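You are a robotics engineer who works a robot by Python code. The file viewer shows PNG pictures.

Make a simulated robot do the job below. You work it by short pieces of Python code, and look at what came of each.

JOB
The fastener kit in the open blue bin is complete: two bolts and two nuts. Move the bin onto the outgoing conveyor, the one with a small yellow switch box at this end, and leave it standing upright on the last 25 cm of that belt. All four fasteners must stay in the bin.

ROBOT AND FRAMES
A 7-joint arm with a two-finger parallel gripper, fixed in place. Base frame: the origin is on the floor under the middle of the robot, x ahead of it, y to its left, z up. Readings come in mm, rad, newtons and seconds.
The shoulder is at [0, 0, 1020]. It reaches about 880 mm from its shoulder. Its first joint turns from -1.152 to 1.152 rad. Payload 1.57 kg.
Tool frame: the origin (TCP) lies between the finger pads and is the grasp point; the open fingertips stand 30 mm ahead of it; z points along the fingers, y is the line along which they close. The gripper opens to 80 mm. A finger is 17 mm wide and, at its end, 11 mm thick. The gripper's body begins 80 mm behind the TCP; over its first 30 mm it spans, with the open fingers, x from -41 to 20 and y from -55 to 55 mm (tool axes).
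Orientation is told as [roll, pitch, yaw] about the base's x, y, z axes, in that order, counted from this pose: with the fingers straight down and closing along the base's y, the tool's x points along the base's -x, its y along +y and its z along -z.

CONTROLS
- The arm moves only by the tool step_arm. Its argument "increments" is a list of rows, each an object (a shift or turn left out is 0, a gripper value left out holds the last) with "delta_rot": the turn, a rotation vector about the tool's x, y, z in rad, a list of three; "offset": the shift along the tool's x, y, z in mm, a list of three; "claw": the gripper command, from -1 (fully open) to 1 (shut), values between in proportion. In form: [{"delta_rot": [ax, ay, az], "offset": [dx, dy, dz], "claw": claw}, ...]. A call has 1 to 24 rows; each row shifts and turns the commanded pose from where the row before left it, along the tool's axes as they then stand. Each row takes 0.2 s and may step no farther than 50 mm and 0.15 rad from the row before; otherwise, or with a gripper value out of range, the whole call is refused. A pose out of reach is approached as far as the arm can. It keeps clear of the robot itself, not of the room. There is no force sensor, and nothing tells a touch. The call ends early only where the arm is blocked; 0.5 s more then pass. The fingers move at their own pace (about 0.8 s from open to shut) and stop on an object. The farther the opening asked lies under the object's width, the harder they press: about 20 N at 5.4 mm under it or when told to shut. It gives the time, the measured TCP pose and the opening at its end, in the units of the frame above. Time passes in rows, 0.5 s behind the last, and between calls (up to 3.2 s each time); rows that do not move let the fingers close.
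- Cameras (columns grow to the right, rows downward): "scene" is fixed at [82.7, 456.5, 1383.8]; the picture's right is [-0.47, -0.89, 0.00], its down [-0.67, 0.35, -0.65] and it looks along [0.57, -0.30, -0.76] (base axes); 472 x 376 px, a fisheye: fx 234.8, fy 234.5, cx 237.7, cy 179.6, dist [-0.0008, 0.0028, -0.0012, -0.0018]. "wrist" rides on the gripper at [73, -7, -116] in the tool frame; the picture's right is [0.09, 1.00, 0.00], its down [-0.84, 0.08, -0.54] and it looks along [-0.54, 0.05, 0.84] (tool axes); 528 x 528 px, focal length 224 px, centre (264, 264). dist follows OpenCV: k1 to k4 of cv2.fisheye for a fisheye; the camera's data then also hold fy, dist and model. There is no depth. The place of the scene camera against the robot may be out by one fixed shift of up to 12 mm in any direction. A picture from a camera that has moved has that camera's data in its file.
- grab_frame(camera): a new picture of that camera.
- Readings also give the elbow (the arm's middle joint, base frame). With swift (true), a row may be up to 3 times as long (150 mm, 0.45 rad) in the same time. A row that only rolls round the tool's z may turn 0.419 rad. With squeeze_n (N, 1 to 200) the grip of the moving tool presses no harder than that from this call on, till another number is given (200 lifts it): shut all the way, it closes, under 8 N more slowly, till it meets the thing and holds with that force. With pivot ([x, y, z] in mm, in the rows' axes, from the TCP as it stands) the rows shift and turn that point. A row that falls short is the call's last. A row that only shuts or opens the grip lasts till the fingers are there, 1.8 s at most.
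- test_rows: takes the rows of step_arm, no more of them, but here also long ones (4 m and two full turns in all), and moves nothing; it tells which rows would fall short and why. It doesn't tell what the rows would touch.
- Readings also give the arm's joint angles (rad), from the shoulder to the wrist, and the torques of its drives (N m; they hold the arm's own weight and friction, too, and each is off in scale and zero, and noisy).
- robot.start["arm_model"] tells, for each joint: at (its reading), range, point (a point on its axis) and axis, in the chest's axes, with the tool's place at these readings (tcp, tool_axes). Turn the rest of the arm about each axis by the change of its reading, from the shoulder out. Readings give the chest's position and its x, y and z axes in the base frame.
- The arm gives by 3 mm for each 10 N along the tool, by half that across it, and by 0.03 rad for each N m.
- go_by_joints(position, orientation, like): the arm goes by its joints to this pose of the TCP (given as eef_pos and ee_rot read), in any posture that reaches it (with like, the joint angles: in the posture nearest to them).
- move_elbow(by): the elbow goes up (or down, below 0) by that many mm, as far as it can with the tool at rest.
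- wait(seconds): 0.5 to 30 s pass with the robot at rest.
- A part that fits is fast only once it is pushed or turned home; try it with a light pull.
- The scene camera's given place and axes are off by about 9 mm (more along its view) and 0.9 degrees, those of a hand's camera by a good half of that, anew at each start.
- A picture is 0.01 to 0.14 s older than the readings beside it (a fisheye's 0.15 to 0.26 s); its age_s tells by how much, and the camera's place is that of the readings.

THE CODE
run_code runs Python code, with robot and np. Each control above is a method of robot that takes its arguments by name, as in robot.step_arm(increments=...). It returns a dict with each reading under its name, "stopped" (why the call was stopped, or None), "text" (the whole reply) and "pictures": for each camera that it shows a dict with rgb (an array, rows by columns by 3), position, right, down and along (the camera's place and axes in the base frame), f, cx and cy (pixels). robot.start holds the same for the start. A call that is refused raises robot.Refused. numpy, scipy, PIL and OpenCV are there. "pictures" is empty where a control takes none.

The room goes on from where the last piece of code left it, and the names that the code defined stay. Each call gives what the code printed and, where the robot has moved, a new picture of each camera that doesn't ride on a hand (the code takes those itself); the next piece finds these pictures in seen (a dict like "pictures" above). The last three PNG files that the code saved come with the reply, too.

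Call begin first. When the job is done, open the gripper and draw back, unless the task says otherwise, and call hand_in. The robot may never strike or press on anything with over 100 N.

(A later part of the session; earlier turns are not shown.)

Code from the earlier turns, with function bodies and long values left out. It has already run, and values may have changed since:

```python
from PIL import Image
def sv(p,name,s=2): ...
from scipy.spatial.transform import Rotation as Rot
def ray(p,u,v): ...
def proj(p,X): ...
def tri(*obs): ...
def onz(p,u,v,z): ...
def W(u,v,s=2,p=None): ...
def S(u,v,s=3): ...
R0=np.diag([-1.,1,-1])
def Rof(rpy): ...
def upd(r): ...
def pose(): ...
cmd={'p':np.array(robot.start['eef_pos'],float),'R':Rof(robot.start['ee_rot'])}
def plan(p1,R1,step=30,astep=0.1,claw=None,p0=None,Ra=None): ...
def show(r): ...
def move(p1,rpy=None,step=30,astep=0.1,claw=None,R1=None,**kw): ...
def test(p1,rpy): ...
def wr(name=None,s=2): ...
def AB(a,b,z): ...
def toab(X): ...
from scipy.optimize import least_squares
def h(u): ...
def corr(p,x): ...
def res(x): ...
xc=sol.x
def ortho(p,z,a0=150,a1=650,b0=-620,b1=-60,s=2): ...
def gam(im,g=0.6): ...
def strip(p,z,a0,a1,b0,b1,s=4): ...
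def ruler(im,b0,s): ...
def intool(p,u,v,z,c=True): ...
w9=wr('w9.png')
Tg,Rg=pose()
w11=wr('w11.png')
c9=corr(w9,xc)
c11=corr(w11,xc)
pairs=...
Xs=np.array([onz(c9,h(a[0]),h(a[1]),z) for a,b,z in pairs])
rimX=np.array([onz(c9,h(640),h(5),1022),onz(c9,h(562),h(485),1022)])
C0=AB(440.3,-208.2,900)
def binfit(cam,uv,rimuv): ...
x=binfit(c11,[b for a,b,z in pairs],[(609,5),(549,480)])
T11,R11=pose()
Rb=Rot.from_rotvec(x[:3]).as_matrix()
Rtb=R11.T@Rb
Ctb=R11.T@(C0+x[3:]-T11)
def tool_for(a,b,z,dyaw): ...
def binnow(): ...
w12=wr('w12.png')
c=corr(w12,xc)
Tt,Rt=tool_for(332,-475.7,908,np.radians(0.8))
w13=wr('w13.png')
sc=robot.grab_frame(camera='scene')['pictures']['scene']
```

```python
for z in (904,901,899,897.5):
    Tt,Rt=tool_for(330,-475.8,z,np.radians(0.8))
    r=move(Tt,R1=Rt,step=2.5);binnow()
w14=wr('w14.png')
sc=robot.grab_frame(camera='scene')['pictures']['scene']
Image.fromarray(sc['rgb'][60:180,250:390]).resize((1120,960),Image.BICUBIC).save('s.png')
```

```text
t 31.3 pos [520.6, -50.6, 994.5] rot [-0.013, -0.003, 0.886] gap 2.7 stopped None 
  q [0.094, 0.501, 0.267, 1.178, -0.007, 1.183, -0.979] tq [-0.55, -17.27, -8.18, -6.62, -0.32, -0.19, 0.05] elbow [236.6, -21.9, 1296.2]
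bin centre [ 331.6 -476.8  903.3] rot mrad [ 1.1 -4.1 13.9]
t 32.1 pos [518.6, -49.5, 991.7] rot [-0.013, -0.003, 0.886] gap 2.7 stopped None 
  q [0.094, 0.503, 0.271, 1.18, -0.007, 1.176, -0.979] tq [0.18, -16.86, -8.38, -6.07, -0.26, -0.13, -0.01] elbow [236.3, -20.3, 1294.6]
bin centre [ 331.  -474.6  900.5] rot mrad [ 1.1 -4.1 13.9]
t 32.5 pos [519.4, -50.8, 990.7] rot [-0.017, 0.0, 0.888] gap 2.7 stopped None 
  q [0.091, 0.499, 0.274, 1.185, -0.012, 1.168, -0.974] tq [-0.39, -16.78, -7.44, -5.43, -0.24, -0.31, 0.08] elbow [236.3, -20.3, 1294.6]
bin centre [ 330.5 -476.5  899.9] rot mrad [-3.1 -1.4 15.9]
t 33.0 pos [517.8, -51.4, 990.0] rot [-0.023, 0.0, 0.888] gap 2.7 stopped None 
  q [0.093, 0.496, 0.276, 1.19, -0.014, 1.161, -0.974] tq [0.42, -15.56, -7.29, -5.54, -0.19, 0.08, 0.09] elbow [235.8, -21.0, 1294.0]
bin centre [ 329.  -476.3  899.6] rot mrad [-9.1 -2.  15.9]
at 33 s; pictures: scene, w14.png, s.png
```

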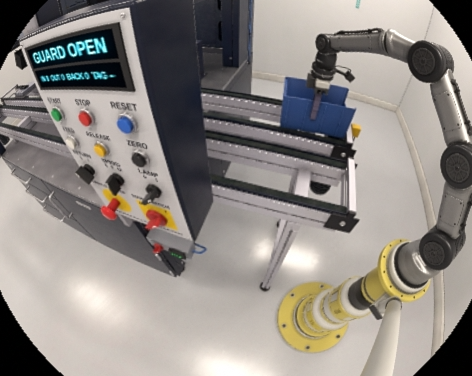

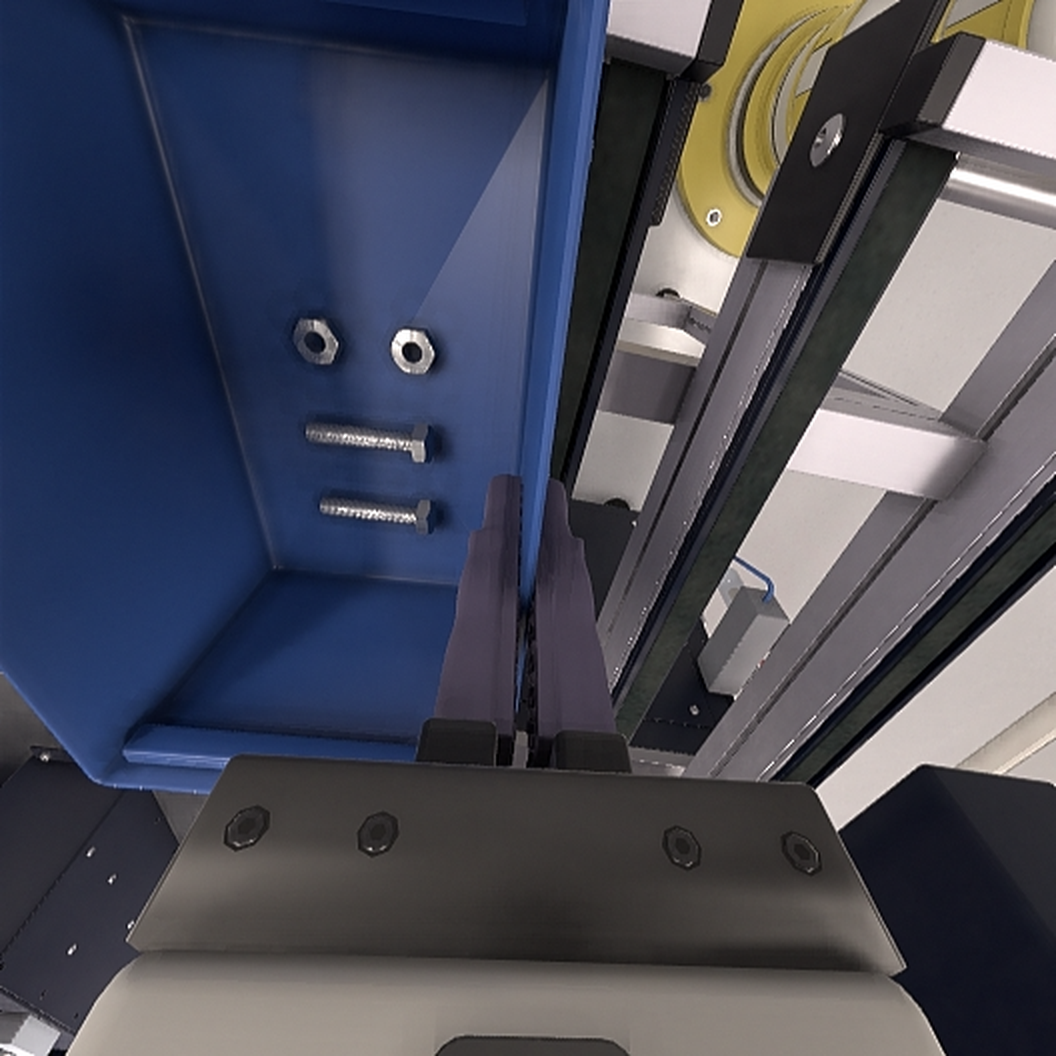

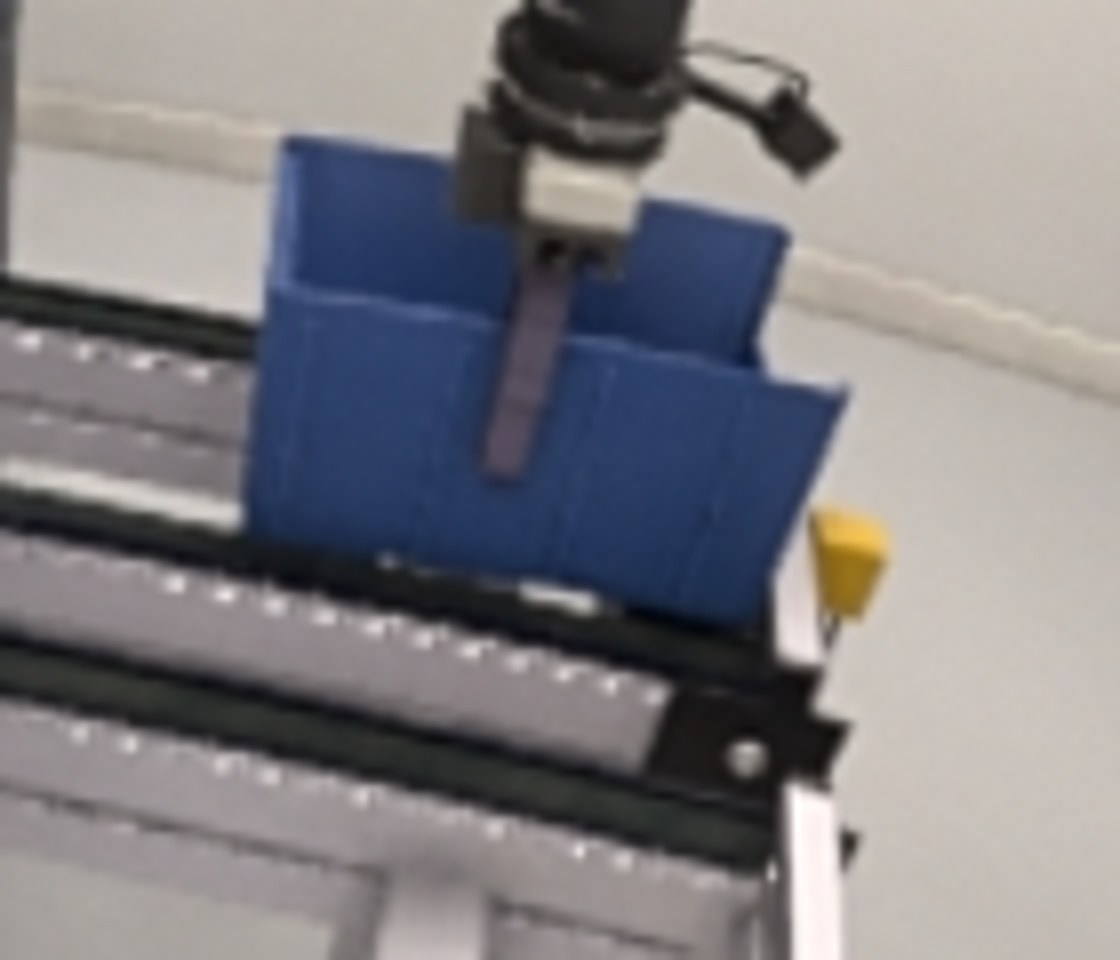

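```python
r=upd(robot.step_arm(increments=[{'claw':0.85},{'claw':0.7},{'claw':0.5},{'claw':0.3},{},{}]));show(r)
w15=wr('w15.png')
sc=robot.grab_frame(camera='scene')['pictures']['scene']
Image.fromarray(sc['rgb'][60:180,250:390]).resize((1120,960),Image.BICUBIC).save('s.png')
```

```text
t 34.8 pos [518.3, -51.8, 989.5] rot [-0.014, 0.004, 0.888] gap 27.6 stopped None 
  q [0.094, 0.506, 0.272, 1.18, -0.01, 1.175, -0.979] tq [0.08, -14.29, -6.41, -4.48, -0.08, 0.02, 0.03] elbow [237.5, -19.5, 1294.3]
at 35 s; pictures: scene, w15.png, s.png
```

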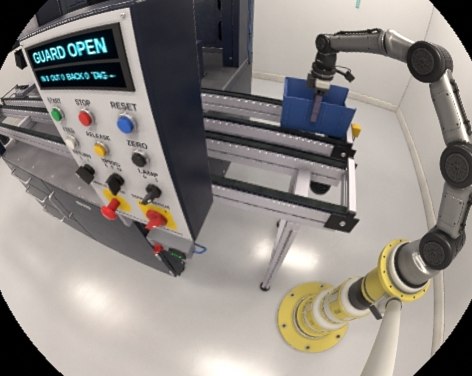

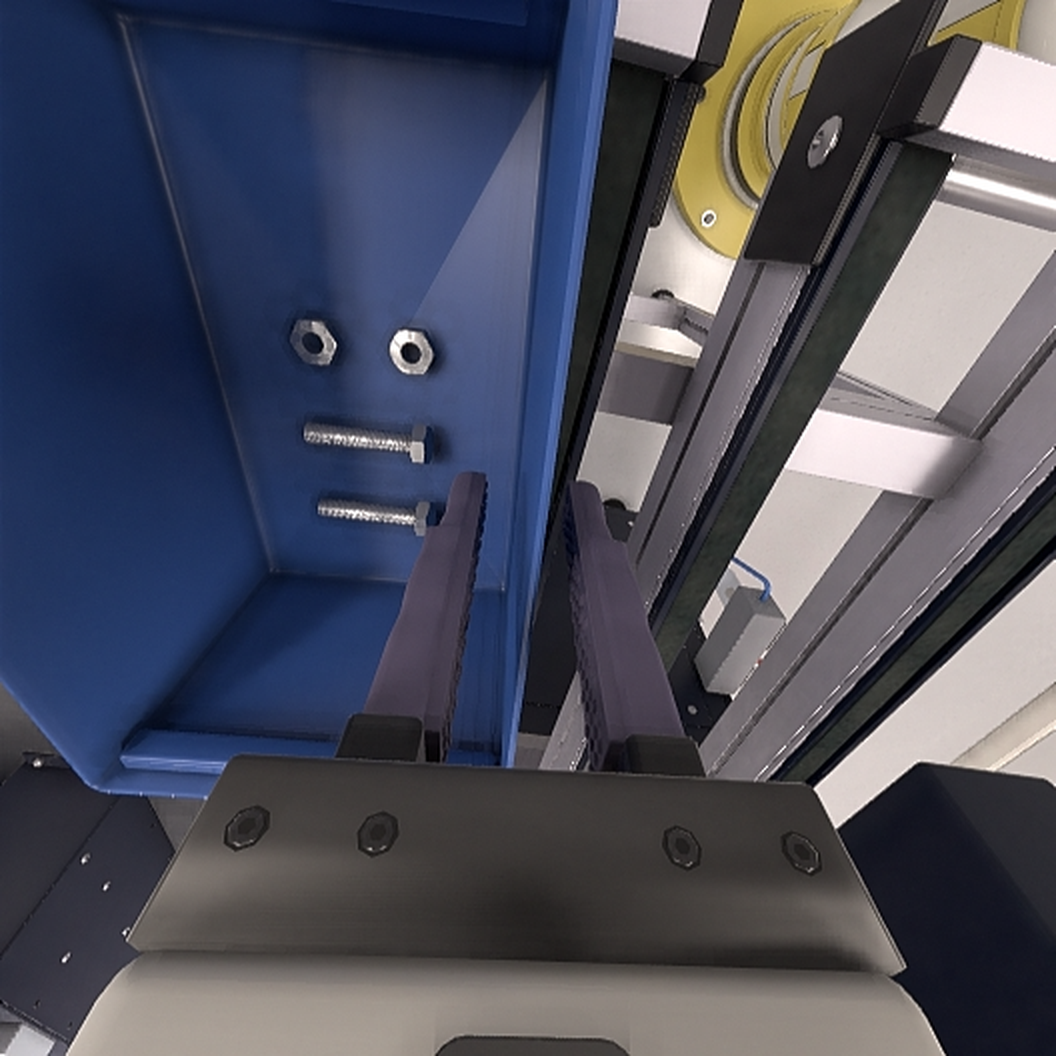

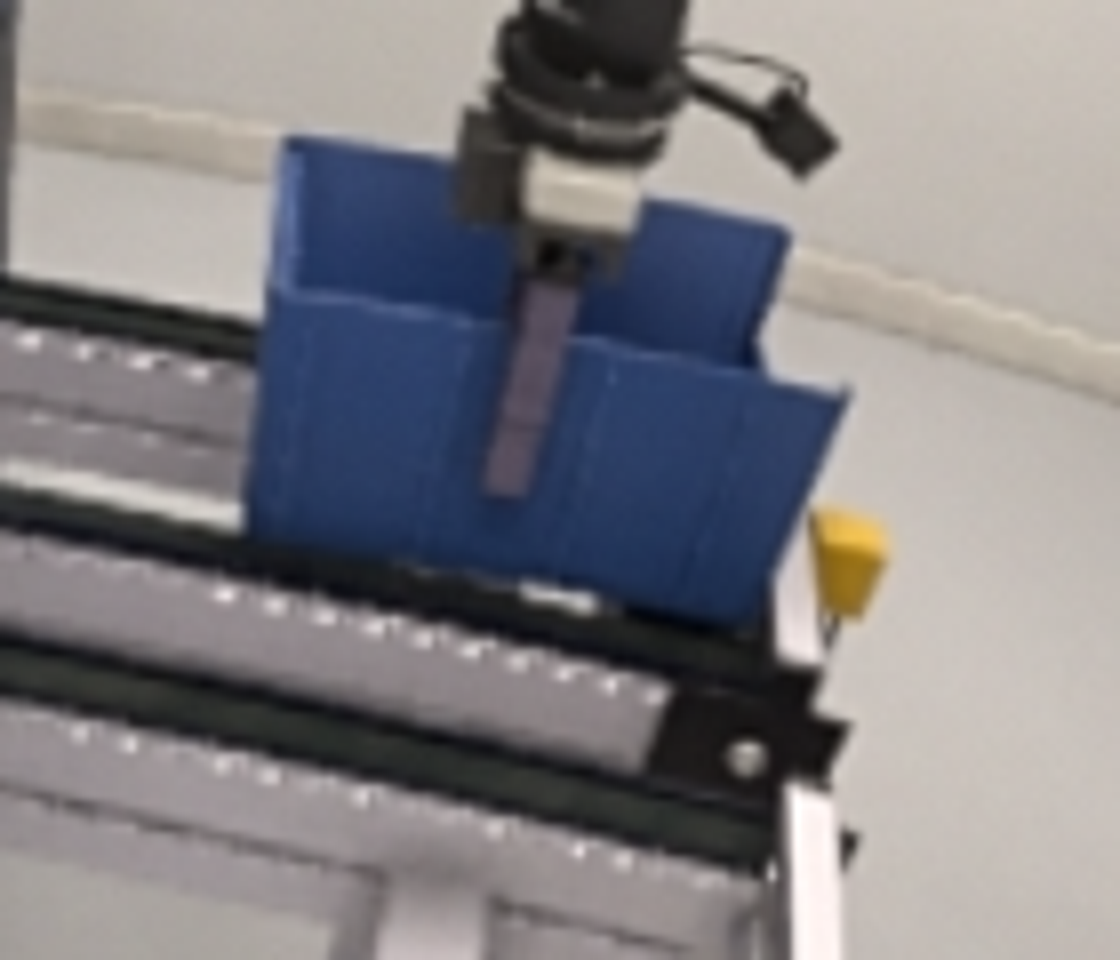

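```python
r=upd(robot.step_arm(increments=[{'claw':-0.2},{}]))
r=move(cmd['p']+[0,0,125],step=15)
r=move(AB(330,-400,1120),[0,0,np.pi/4],claw=-1)
r=move(AB(225,-470,1110),[0,0,np.pi/4])
w16=wr('w16.png')
r=move(AB(225,-330,1110),[0,0,np.pi/4])
w17=wr('w17.png')
r=move(AB(330,-470,1120),[0,0,np.pi/4])
w18=wr('w18.png')
```

```text
t 37.9 pos [519.1, -50.3, 1112.1] rot [-0.014, 0.004, 0.888] gap 47.6 stopped None 
  q [0.091, 0.546, 0.089, 0.948, -0.01, 1.55, -0.979] tq [0.02, -14.41, -5.76, -4.14, -0.08, -0.08, 0.06] elbow [227.0, -20.9, 1308.5]
t 38.7 pos [516.8, -48.3, 1121.9] rot [0.003, -0.003, 0.783] gap 79.4 stopped None 
  q [0.093, 0.557, 0.075, 0.925, 0.002, 1.585, -0.878] tq [0.16, -13.67, -6.08, -4.88, -0.04, 0.07, -0.06] elbow [232.1, -21.7, 1307.8]
t 40.2 pos [492.2, -171.4, 1110.2] rot [0.002, -0.005, 0.785] gap 79.4 stopped None 
  q [0.337, 0.548, 0.094, 0.948, 0.003, 1.552, -1.122] tq [-0.53, -14.5, -5.93, -4.41, -0.17, -0.05, 0.13] elbow [216.3, -76.7, 1307.1]
t 41.6 pos [393.8, -72.9, 1107.5] rot [-0.002, 0.0, 0.785] gap 79.4 stopped None 
  q [0.183, 0.103, 0.25, 1.45, 0.0, 1.337, -0.969] tq [0.23, -8.86, -5.43, -4.97, -0.01, 0.08, -0.04] elbow [105.9, -18.9, 1367.8]
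t 43.6 pos [565.6, -98.1, 1120.5] rot [0.003, -0.003, 0.785] gap 79.4 stopped None 
  q [0.175, 0.909, -0.08, 0.473, 0.002, 1.84, -0.96] tq [0.53, -16.88, -6.39, -4.69, -0.08, 0.1, -0.02] elbow [297.1, -50.5, 1236.0]
at 44 s; pictures: scene, w16.png, w17.png, w18.png
```

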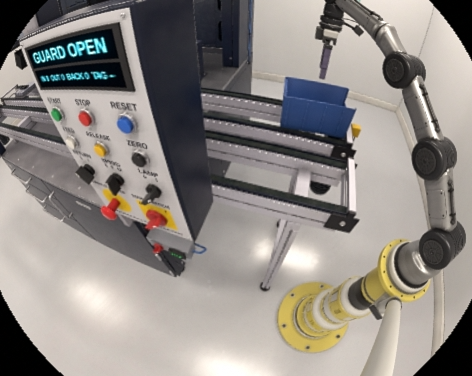

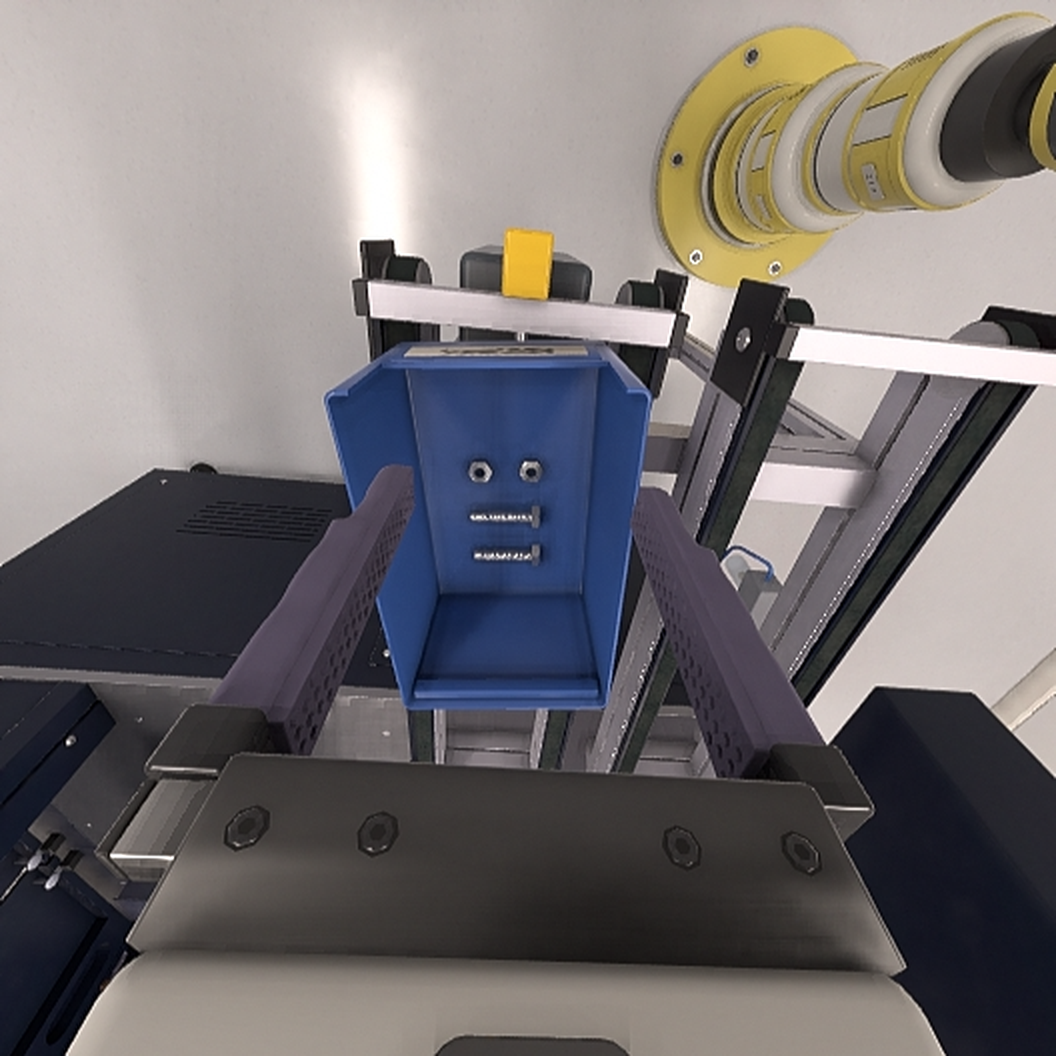

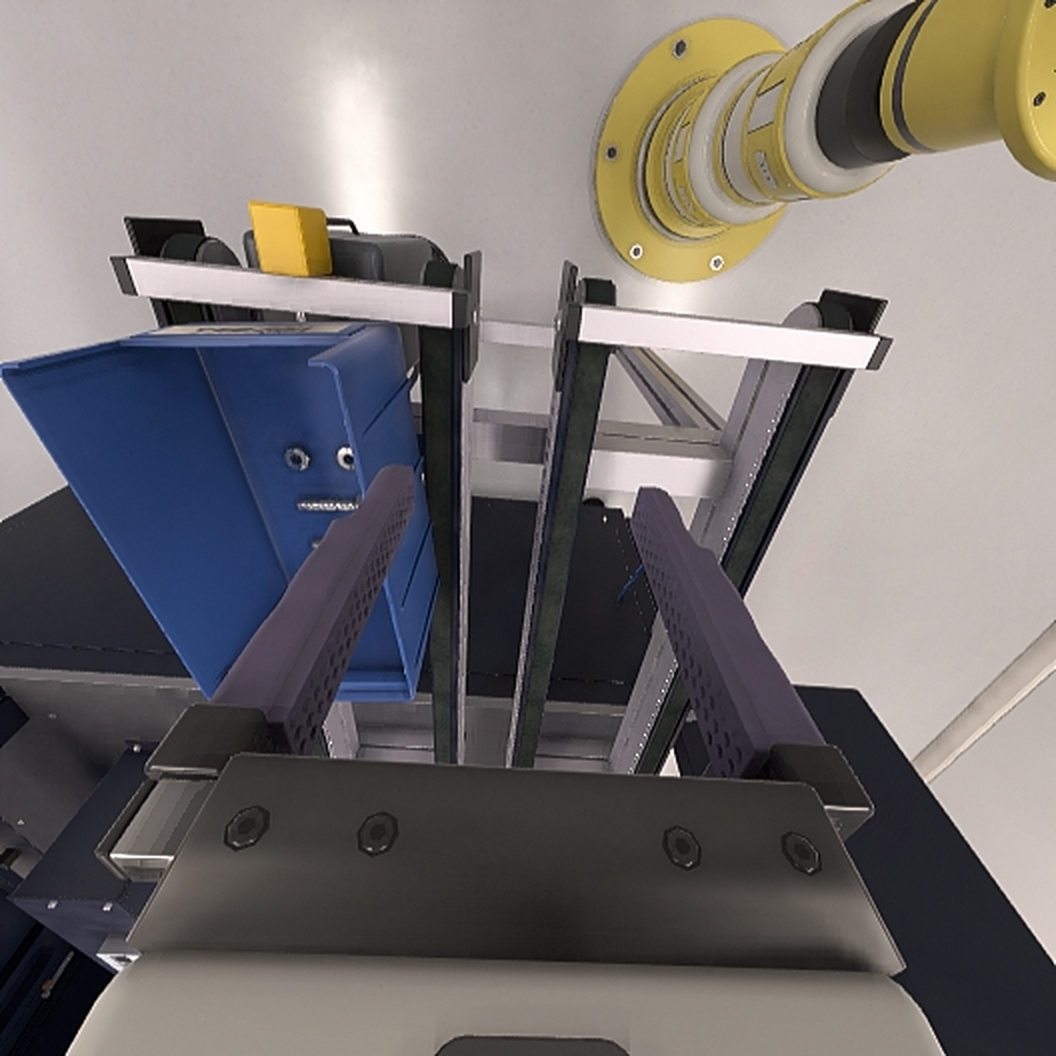

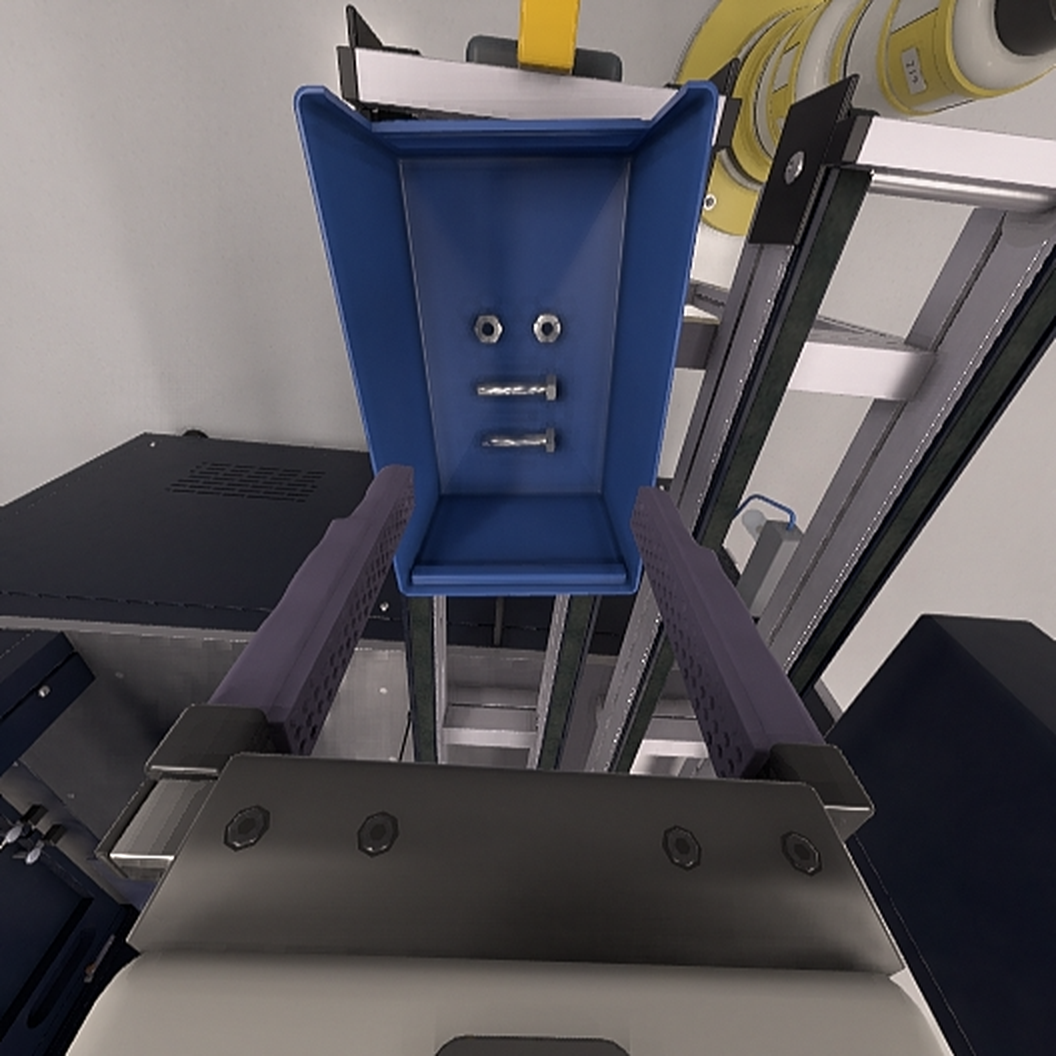

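```python
G={'FL':[(w16,325,394),(w17,1,366),(w18,295,88)],'FR':[(w16,652,394),(w17,336,363),(w18,718,84)],'BL':[(w16,406,709),(w18,400,594)],'BR':[(w16,606,709),(w17,415,700),(w18,637,593)]}
for k,o in G.items():
    X,e=tri(*[(corr(p,xc),h(u),h(v)) for p,u,v in o]);print(k,toab(X),e)
a=Image.fromarray(gam(w16['rgb'][135:200,180:345])).resize((1320,520),Image.BICUBIC);a.save('o1.png')
r=move([405,-6,1190],[0,0,np.pi/4])
s_a=robot.grab_frame(camera='scene')['pictures']['scene']
r=upd(robot.wait(seconds=8))
s_b=robot.grab_frame(camera='scene')['pictures']['scene']
print('diff in bin area',np.abs(s_a['rgb'][70:140,278:352].astype(float)-s_b['rgb'][70:140,278:352]).mean())
sv(s_b,'s.png',3);w19=wr('w19.png')
```

```text
FL [ 217.  -562.  1021.9] [0.6 1.1 1. ]
FR [ 202.4 -416.1 1022.7] [1.1 0.8 1.3]
BL [ 445.7 -539.5 1025.2] [0.6 0.6]
BR [ 432.4 -392.5 1024.6] [1.  0.8 0.9]
t 45.5 pos [405.0, -5.6, 1188.8] rot [0.001, -0.003, 0.785] gap 79.4 stopped None 
  q [0.012, 0.183, 0.117, 1.23, 0.002, 1.611, -0.798] tq [0.63, -9.22, -4.96, -4.79, -0.05, 0.08, -0.03] elbow [115.3, -0.1, 1368.8]
diff in bin area 1.223166023166023
at 53 s; pictures: scene, o1.png, s.png, w19.png
```

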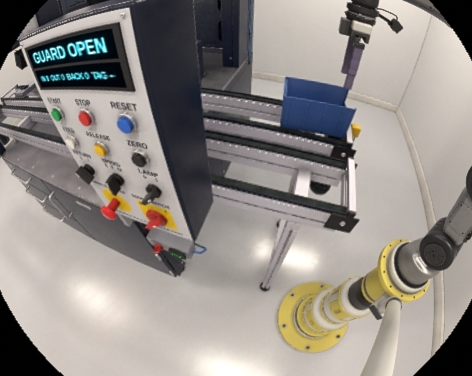

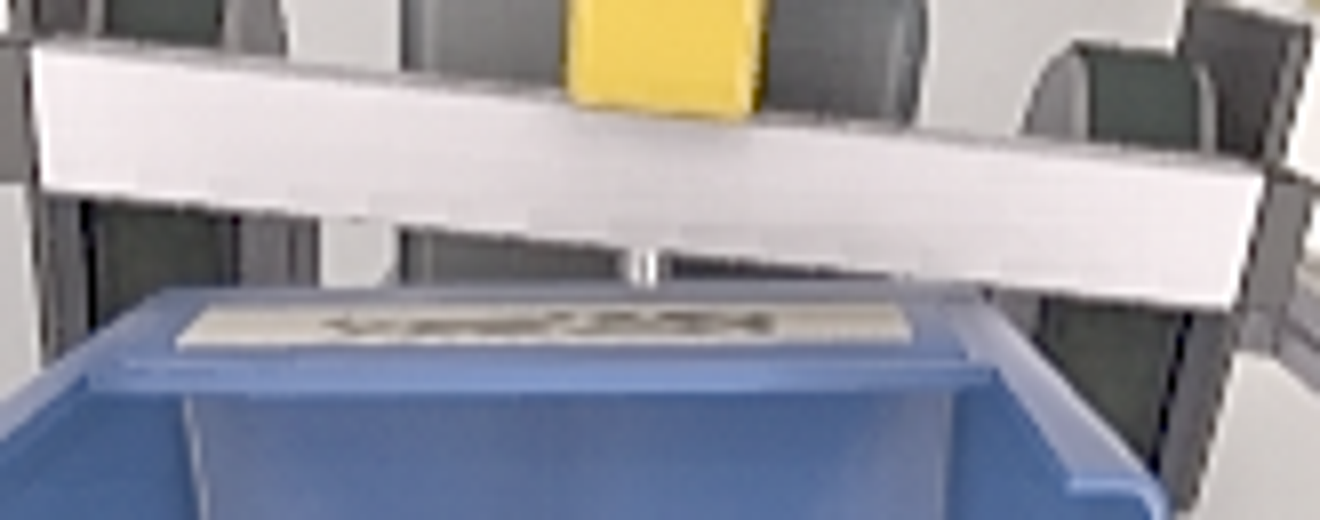

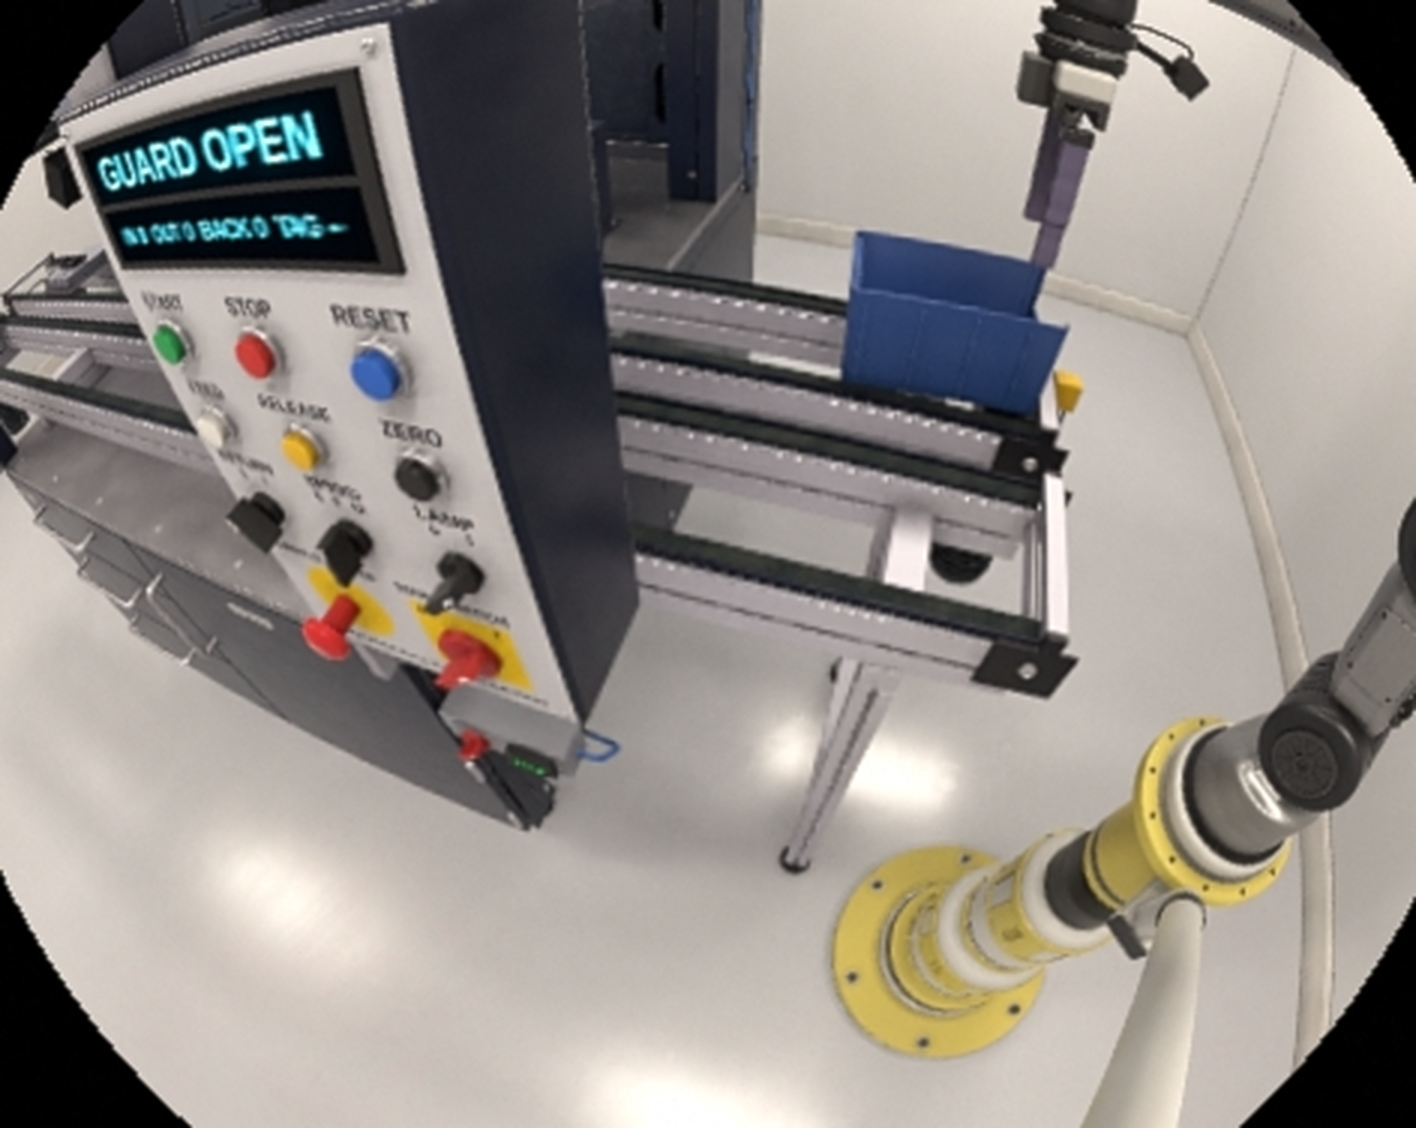

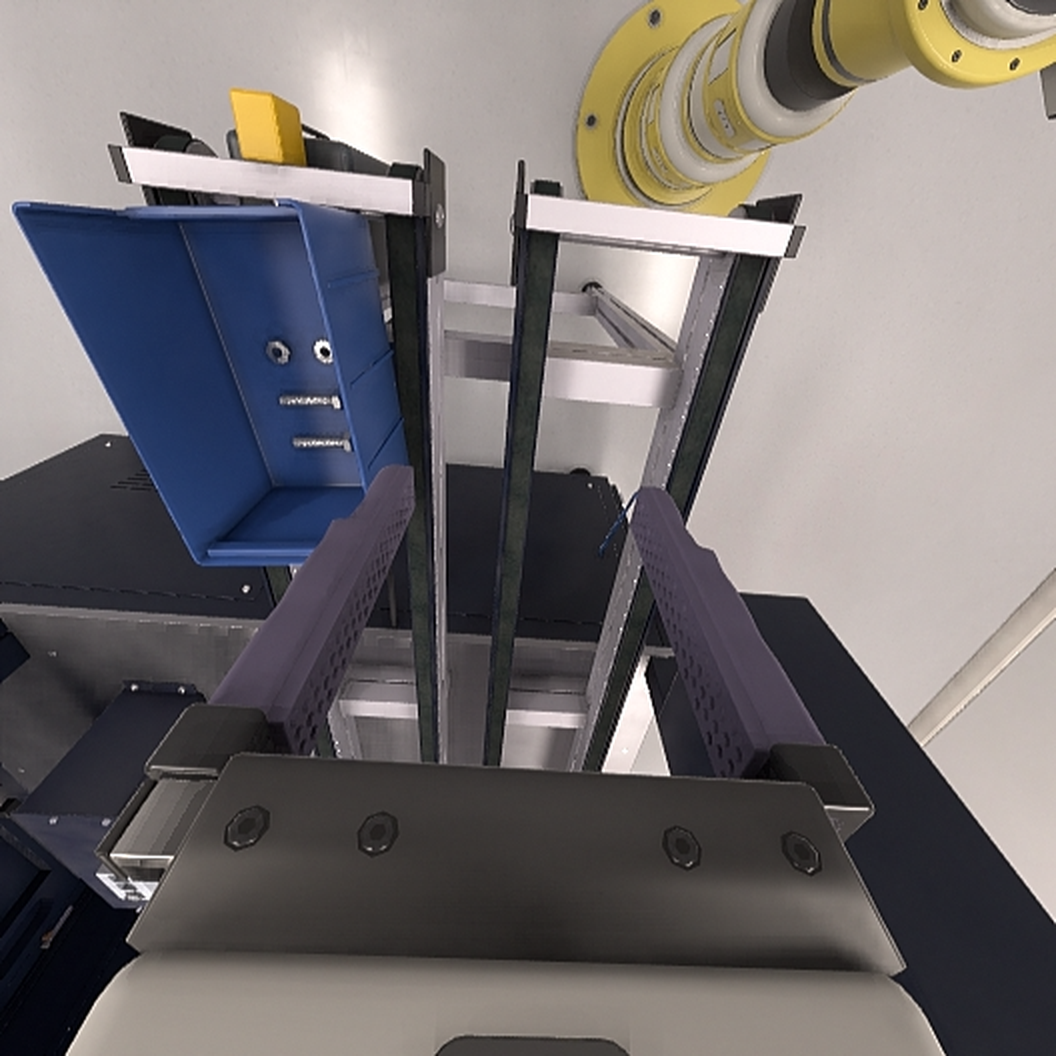

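Request:
hand_in()

```text
Handed in.
```

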